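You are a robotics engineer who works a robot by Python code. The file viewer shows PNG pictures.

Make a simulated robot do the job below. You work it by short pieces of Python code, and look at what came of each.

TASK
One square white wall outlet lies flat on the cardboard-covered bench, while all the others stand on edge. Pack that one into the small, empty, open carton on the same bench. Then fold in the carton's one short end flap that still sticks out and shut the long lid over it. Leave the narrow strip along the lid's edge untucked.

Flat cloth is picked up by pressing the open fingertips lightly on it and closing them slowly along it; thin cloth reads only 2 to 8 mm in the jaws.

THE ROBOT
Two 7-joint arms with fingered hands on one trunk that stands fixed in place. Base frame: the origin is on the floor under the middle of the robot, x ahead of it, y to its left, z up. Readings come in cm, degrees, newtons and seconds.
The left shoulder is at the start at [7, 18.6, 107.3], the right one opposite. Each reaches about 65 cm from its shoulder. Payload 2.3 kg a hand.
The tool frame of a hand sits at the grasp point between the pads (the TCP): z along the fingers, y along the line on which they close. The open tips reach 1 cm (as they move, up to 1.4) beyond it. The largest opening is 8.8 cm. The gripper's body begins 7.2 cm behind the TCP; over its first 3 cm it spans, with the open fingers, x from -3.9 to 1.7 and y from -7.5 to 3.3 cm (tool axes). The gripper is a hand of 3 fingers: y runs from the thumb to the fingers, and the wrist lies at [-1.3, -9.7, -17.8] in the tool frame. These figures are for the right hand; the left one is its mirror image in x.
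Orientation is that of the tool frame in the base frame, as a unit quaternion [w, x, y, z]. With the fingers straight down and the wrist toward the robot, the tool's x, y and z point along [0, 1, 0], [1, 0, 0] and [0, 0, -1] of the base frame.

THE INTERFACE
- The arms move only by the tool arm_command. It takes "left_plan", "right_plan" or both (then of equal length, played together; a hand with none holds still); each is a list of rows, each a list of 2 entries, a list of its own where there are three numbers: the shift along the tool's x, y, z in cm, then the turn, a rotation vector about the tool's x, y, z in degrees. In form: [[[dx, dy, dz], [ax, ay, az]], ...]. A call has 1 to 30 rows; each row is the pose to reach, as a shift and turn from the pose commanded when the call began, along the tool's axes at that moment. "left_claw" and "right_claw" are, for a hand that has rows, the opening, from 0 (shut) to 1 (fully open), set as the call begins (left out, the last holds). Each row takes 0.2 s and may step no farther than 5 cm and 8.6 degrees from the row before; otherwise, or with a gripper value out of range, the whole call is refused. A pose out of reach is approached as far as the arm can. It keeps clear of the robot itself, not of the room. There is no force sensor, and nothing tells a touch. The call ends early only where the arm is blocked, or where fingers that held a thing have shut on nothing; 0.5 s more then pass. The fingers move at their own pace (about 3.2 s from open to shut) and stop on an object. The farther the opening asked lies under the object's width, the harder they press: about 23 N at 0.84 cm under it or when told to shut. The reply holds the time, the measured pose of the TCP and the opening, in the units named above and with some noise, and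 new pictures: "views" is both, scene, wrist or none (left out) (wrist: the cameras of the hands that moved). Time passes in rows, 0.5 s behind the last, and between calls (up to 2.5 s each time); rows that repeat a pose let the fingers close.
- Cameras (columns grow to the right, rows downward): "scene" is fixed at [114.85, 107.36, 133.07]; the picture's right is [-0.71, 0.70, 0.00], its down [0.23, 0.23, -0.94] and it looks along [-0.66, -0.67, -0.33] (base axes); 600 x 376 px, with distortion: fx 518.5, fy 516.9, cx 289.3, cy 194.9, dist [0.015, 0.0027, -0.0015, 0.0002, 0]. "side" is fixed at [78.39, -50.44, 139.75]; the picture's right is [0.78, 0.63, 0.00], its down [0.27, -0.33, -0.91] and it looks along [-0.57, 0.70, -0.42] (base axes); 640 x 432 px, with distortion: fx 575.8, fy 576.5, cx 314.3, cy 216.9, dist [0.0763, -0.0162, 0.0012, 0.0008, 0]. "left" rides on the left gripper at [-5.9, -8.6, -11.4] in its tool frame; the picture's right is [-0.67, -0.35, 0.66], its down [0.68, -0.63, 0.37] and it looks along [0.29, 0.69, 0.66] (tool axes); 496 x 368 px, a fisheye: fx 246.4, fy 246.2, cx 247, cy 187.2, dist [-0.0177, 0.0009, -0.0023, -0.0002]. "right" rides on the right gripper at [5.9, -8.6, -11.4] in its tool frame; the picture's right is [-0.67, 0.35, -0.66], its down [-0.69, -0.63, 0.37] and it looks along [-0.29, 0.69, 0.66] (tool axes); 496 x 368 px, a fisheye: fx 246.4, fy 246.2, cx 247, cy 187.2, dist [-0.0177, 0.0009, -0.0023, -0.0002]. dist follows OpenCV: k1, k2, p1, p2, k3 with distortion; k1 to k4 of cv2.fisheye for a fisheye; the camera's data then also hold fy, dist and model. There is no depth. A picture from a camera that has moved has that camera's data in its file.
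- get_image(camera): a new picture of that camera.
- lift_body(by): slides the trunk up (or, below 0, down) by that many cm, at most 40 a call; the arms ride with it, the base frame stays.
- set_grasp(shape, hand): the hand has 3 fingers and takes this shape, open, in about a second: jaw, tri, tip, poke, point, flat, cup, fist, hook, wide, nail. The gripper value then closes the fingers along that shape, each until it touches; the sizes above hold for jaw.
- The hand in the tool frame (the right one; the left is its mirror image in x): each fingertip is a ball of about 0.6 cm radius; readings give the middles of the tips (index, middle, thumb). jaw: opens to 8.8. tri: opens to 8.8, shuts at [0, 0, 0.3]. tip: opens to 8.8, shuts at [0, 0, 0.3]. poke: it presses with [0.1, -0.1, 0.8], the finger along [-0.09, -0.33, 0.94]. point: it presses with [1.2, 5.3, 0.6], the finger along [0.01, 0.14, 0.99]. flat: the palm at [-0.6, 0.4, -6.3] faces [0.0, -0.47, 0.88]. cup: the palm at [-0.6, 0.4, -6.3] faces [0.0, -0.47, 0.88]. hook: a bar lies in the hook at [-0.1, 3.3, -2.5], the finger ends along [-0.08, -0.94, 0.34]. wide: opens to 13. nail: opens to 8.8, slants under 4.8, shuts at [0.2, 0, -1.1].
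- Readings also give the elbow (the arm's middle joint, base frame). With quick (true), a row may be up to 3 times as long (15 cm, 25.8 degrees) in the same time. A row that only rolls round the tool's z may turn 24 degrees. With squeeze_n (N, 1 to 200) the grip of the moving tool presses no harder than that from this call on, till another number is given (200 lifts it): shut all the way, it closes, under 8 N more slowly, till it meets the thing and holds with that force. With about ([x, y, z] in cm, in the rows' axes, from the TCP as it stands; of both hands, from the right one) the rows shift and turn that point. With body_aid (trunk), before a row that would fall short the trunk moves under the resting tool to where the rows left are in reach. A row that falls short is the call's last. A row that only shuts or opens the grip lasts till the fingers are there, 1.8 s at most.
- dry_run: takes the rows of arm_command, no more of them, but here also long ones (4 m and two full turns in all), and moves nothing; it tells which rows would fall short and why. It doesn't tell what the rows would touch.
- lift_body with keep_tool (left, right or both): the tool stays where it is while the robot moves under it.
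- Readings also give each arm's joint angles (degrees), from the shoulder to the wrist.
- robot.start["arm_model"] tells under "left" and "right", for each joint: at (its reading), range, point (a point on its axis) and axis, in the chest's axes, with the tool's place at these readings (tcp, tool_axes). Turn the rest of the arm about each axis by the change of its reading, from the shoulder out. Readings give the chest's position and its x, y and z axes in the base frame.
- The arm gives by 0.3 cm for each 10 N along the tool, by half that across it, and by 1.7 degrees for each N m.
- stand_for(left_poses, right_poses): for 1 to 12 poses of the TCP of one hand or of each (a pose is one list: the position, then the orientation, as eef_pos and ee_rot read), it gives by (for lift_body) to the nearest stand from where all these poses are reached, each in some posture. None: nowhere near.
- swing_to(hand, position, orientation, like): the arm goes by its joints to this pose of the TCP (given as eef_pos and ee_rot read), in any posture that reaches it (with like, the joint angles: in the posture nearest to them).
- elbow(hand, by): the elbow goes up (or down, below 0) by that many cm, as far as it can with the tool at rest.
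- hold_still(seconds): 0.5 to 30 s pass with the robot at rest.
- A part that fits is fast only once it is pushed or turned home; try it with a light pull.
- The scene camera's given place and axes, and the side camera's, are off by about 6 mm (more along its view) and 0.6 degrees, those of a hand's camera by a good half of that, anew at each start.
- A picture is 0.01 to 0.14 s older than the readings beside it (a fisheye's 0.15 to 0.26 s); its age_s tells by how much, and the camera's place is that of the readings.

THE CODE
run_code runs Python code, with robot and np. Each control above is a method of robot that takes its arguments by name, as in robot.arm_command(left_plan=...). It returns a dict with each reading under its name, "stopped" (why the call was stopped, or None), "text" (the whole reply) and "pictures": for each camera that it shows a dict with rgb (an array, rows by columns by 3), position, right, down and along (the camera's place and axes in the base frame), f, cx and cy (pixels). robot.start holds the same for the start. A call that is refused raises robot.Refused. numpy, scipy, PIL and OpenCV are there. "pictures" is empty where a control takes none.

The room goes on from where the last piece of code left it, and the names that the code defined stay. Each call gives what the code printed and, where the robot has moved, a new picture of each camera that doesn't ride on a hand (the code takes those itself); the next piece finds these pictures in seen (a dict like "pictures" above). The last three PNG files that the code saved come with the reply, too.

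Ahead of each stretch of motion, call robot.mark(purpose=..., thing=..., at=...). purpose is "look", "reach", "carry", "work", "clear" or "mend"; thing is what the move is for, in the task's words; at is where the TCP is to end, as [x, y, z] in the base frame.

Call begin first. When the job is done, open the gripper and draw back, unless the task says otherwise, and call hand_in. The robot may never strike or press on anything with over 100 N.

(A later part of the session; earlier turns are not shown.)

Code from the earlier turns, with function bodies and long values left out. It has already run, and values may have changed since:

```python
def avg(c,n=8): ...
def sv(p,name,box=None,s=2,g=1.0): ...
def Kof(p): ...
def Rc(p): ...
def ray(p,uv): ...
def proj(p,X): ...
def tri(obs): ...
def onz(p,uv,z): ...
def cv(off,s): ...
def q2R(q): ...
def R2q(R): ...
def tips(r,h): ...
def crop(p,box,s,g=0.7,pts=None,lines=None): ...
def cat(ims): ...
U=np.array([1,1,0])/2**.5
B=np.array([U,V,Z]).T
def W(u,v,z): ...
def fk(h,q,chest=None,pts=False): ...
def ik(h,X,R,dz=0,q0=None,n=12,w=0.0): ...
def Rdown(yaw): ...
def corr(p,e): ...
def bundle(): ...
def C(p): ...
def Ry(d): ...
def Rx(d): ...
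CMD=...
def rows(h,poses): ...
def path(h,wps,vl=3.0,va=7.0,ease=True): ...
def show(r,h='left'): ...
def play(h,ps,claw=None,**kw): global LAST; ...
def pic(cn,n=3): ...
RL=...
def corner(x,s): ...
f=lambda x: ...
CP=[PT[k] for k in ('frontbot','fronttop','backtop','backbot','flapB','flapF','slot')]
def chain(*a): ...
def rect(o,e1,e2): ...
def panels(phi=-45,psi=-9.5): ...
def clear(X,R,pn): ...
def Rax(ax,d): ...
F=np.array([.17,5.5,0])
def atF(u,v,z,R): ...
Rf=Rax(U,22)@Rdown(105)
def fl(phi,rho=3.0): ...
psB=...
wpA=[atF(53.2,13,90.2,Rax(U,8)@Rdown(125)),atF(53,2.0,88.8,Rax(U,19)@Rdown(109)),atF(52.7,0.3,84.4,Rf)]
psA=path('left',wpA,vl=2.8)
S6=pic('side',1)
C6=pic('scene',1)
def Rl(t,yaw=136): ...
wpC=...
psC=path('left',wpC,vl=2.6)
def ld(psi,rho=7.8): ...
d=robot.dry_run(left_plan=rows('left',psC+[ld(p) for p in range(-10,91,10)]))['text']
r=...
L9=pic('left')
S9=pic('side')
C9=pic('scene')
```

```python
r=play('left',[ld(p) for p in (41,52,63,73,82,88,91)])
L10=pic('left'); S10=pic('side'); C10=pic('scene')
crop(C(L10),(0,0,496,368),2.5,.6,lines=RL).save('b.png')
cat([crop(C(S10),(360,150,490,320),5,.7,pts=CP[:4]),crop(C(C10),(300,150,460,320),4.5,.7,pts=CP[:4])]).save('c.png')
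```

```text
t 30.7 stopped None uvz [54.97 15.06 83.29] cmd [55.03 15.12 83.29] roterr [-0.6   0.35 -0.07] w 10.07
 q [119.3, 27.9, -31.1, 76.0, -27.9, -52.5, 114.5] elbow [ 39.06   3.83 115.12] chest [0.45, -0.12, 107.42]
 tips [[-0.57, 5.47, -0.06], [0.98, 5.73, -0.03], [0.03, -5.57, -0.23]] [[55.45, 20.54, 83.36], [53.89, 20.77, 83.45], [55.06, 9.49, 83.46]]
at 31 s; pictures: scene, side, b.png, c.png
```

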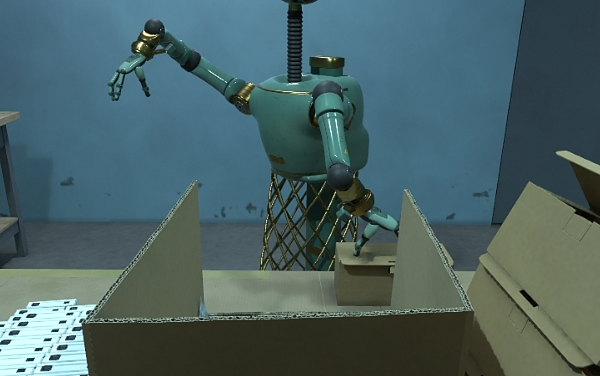

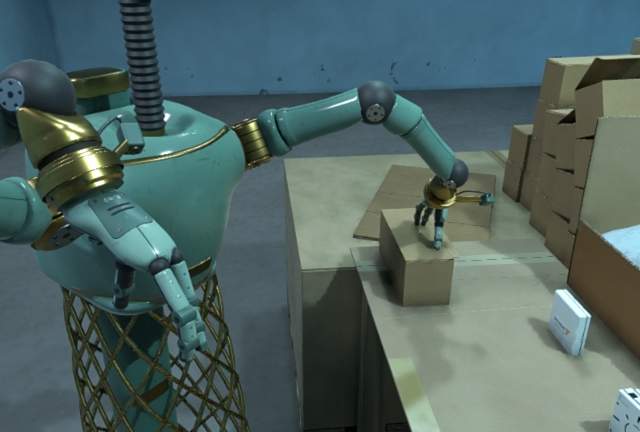

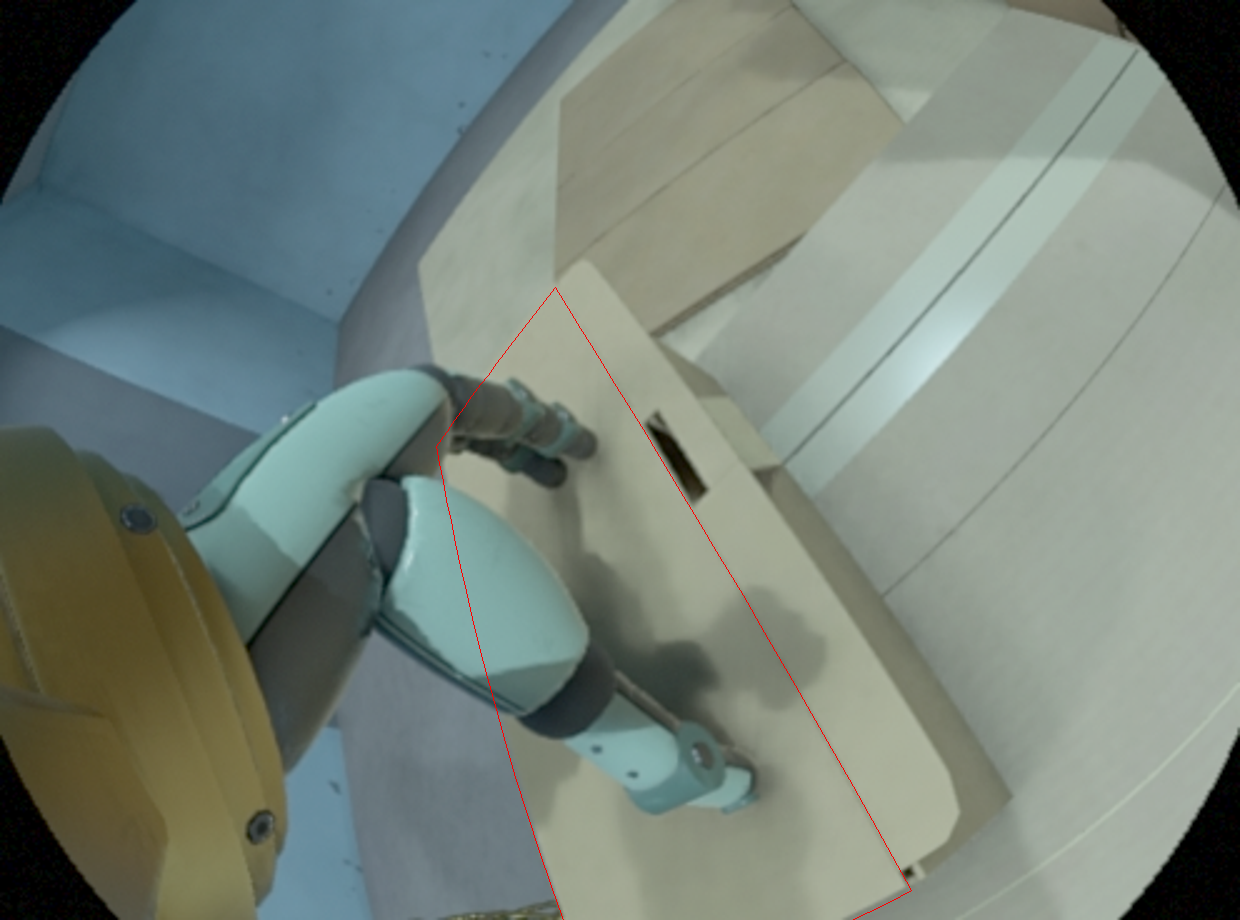

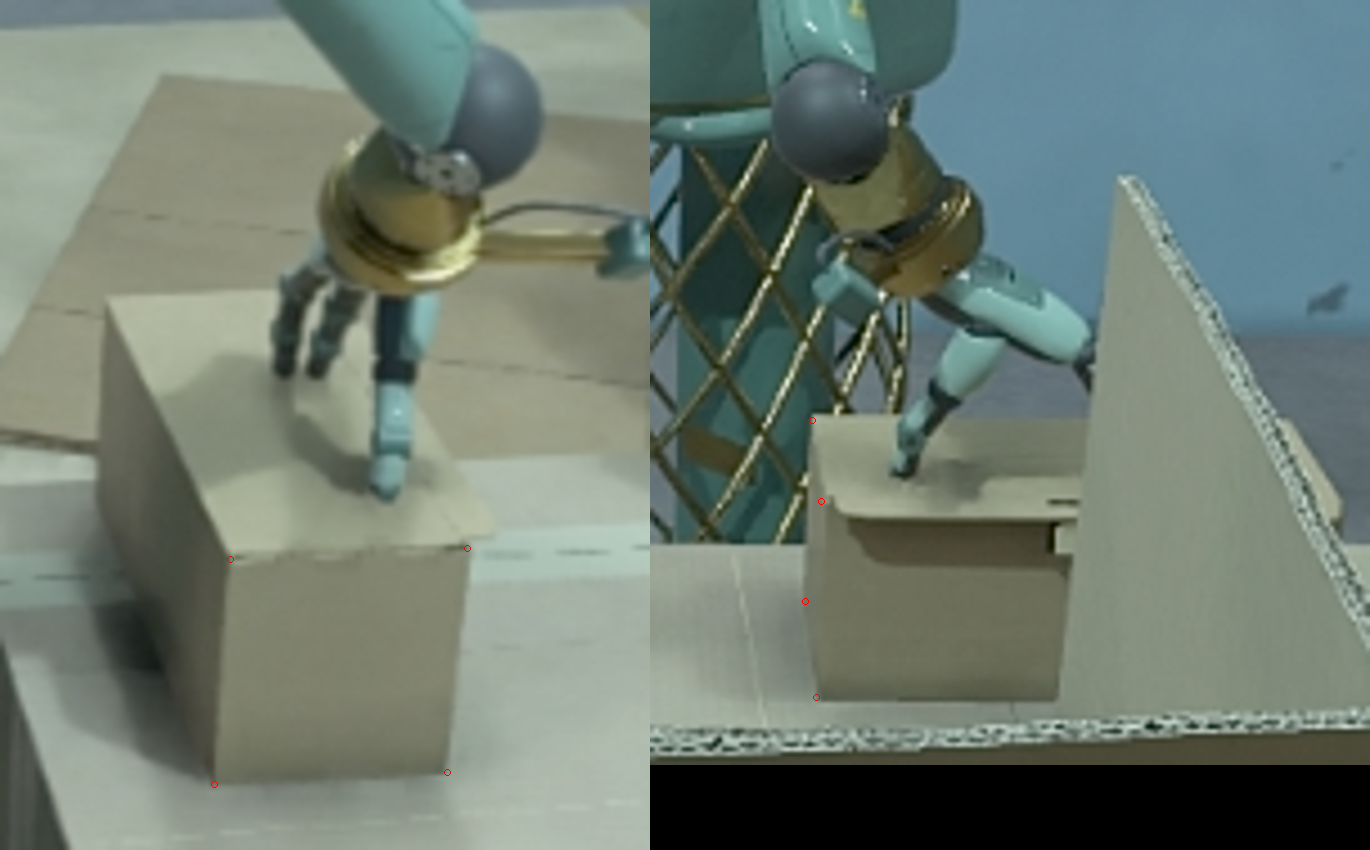

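```python
ps=path('left',[(W(54.8,14.8,87.5),CMD['left'][1]),(W(50,7,101),Rdown(118))],vl=3)
d=robot.dry_run(left_plan=rows('left',ps))['text']; print(d)
if 'every row is in reach' in d:
    robot.mark(purpose='clear',thing='the shut carton',at=ps[-1][0].tolist())
    r=play('left',ps,claw=1.0)
L11=pic('left'); S11=pic('side'); C11=pic('scene')
crop(C(L11),(0,0,496,368),2.5,.7).save('b.png')
cat([crop(C(S11),(370,195,470,315),7,.7,pts=CP[:4]),crop(C(C11),(325,225,460,315),6,.7,pts=CP[:4])]).save('c.png')
```

```text
every row is in reach
left fingertips at the last pose, as now bent (base frame): [[28.2, 45.5, 100.9], [26.7, 45.0, 100.8], [32.9, 35.5, 101.1]]
t 33.0 stopped None uvz [ 49.79   7.09 100.93] cmd [ 50.   7. 101.] roterr [ 0.25 -0.06 -0.13] w 13.0
 q [158.7, 1.9, -30.5, 102.2, -31.8, -61.3, 105.3] elbow [ 26.64   2.43 127.88] chest [0.36, -0.04, 107.2]
 tips [[-0.55, 7.0, -1.25], [0.89, 7.09, -1.13], [-0.03, -7.1, -1.28]] [[52.35, 13.64, 102.15], [50.99, 14.14, 102.03], [47.76, 0.29, 102.24]]
at 33 s; pictures: scene, side, b.png, c.png
```

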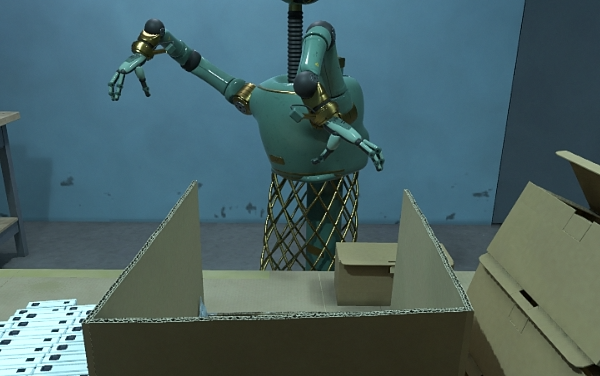

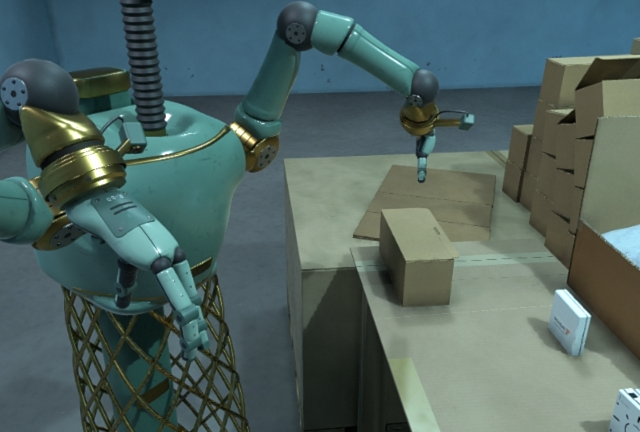

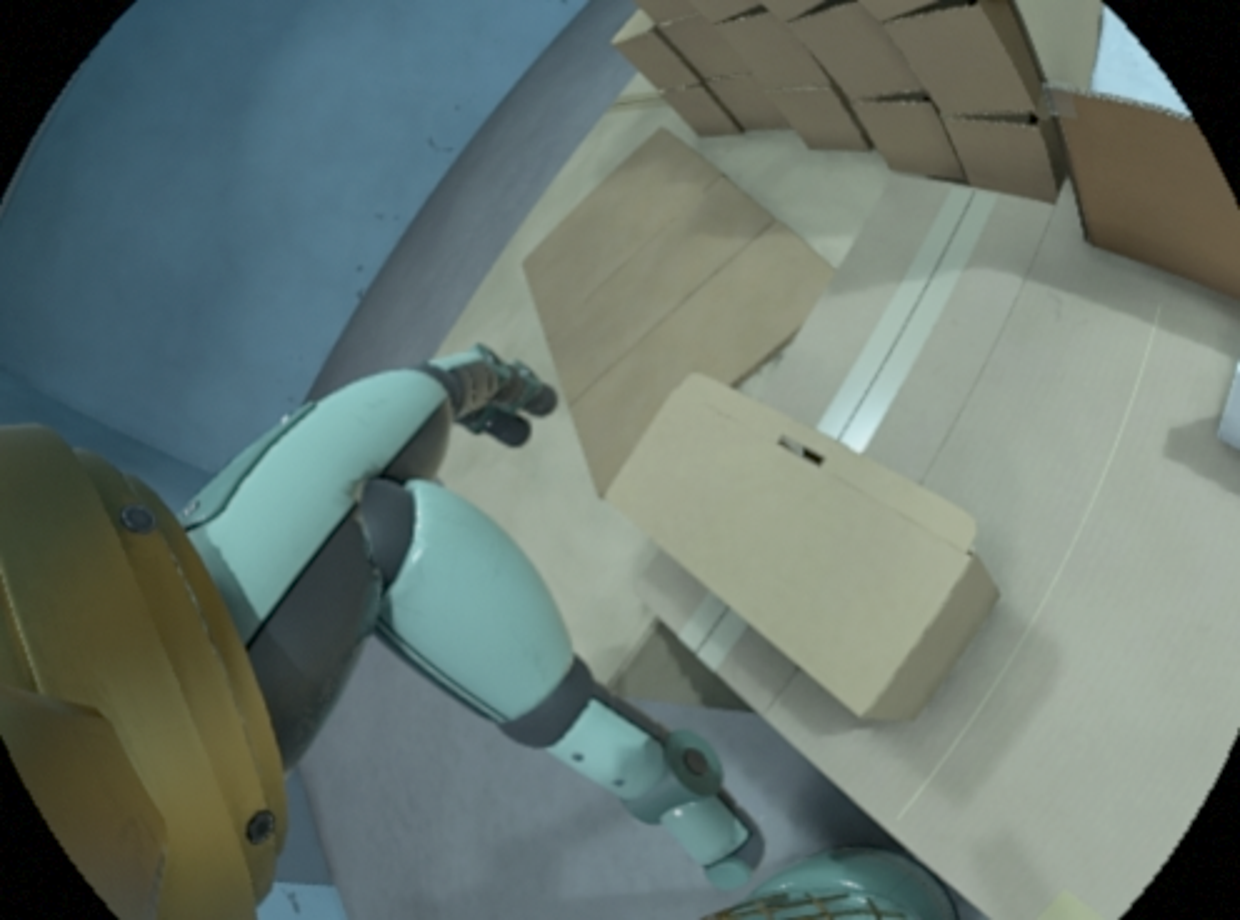

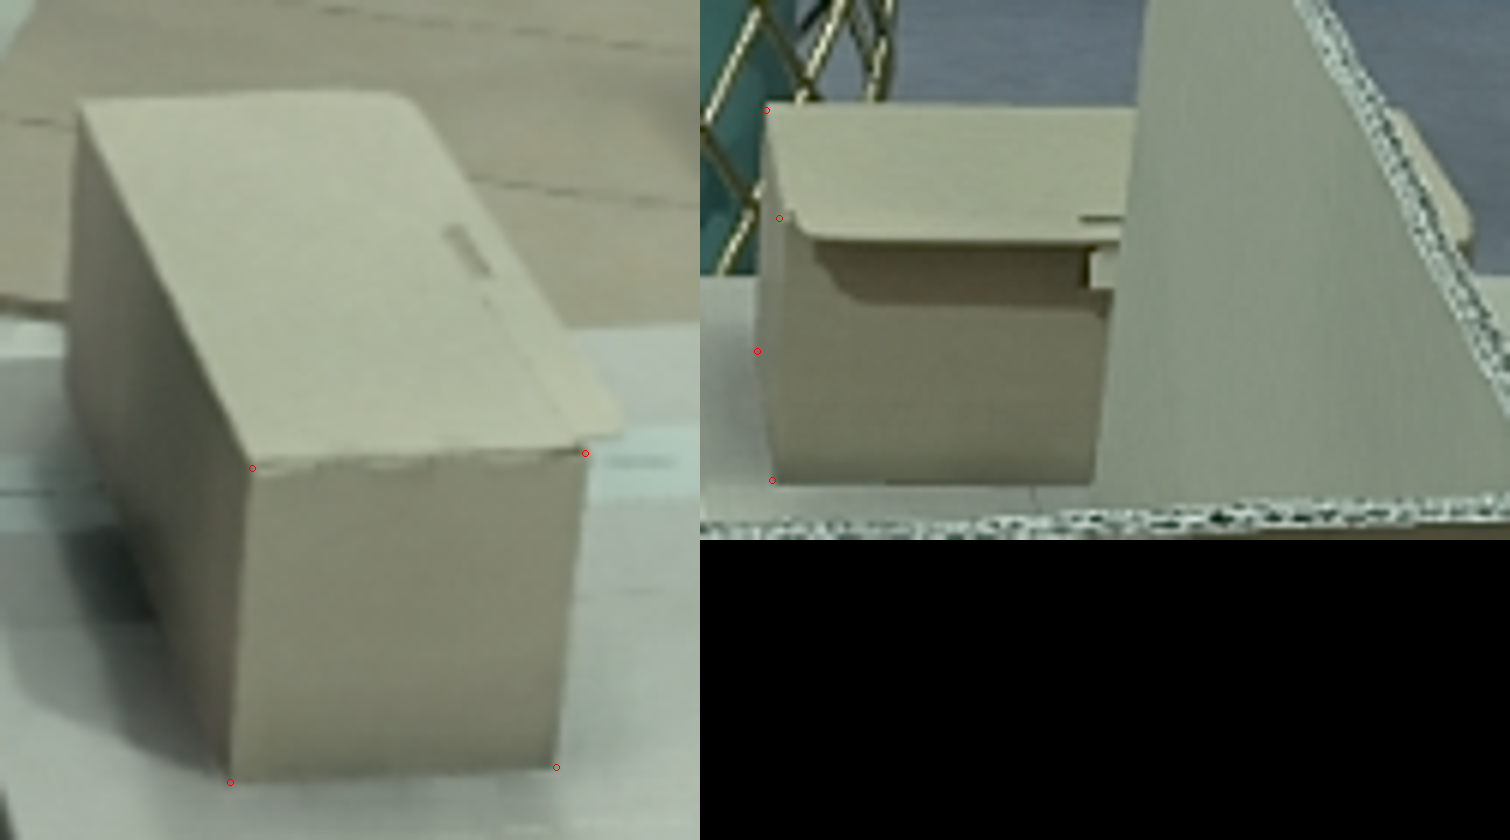

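Request:
hand_in()

```text
Handed in.
```

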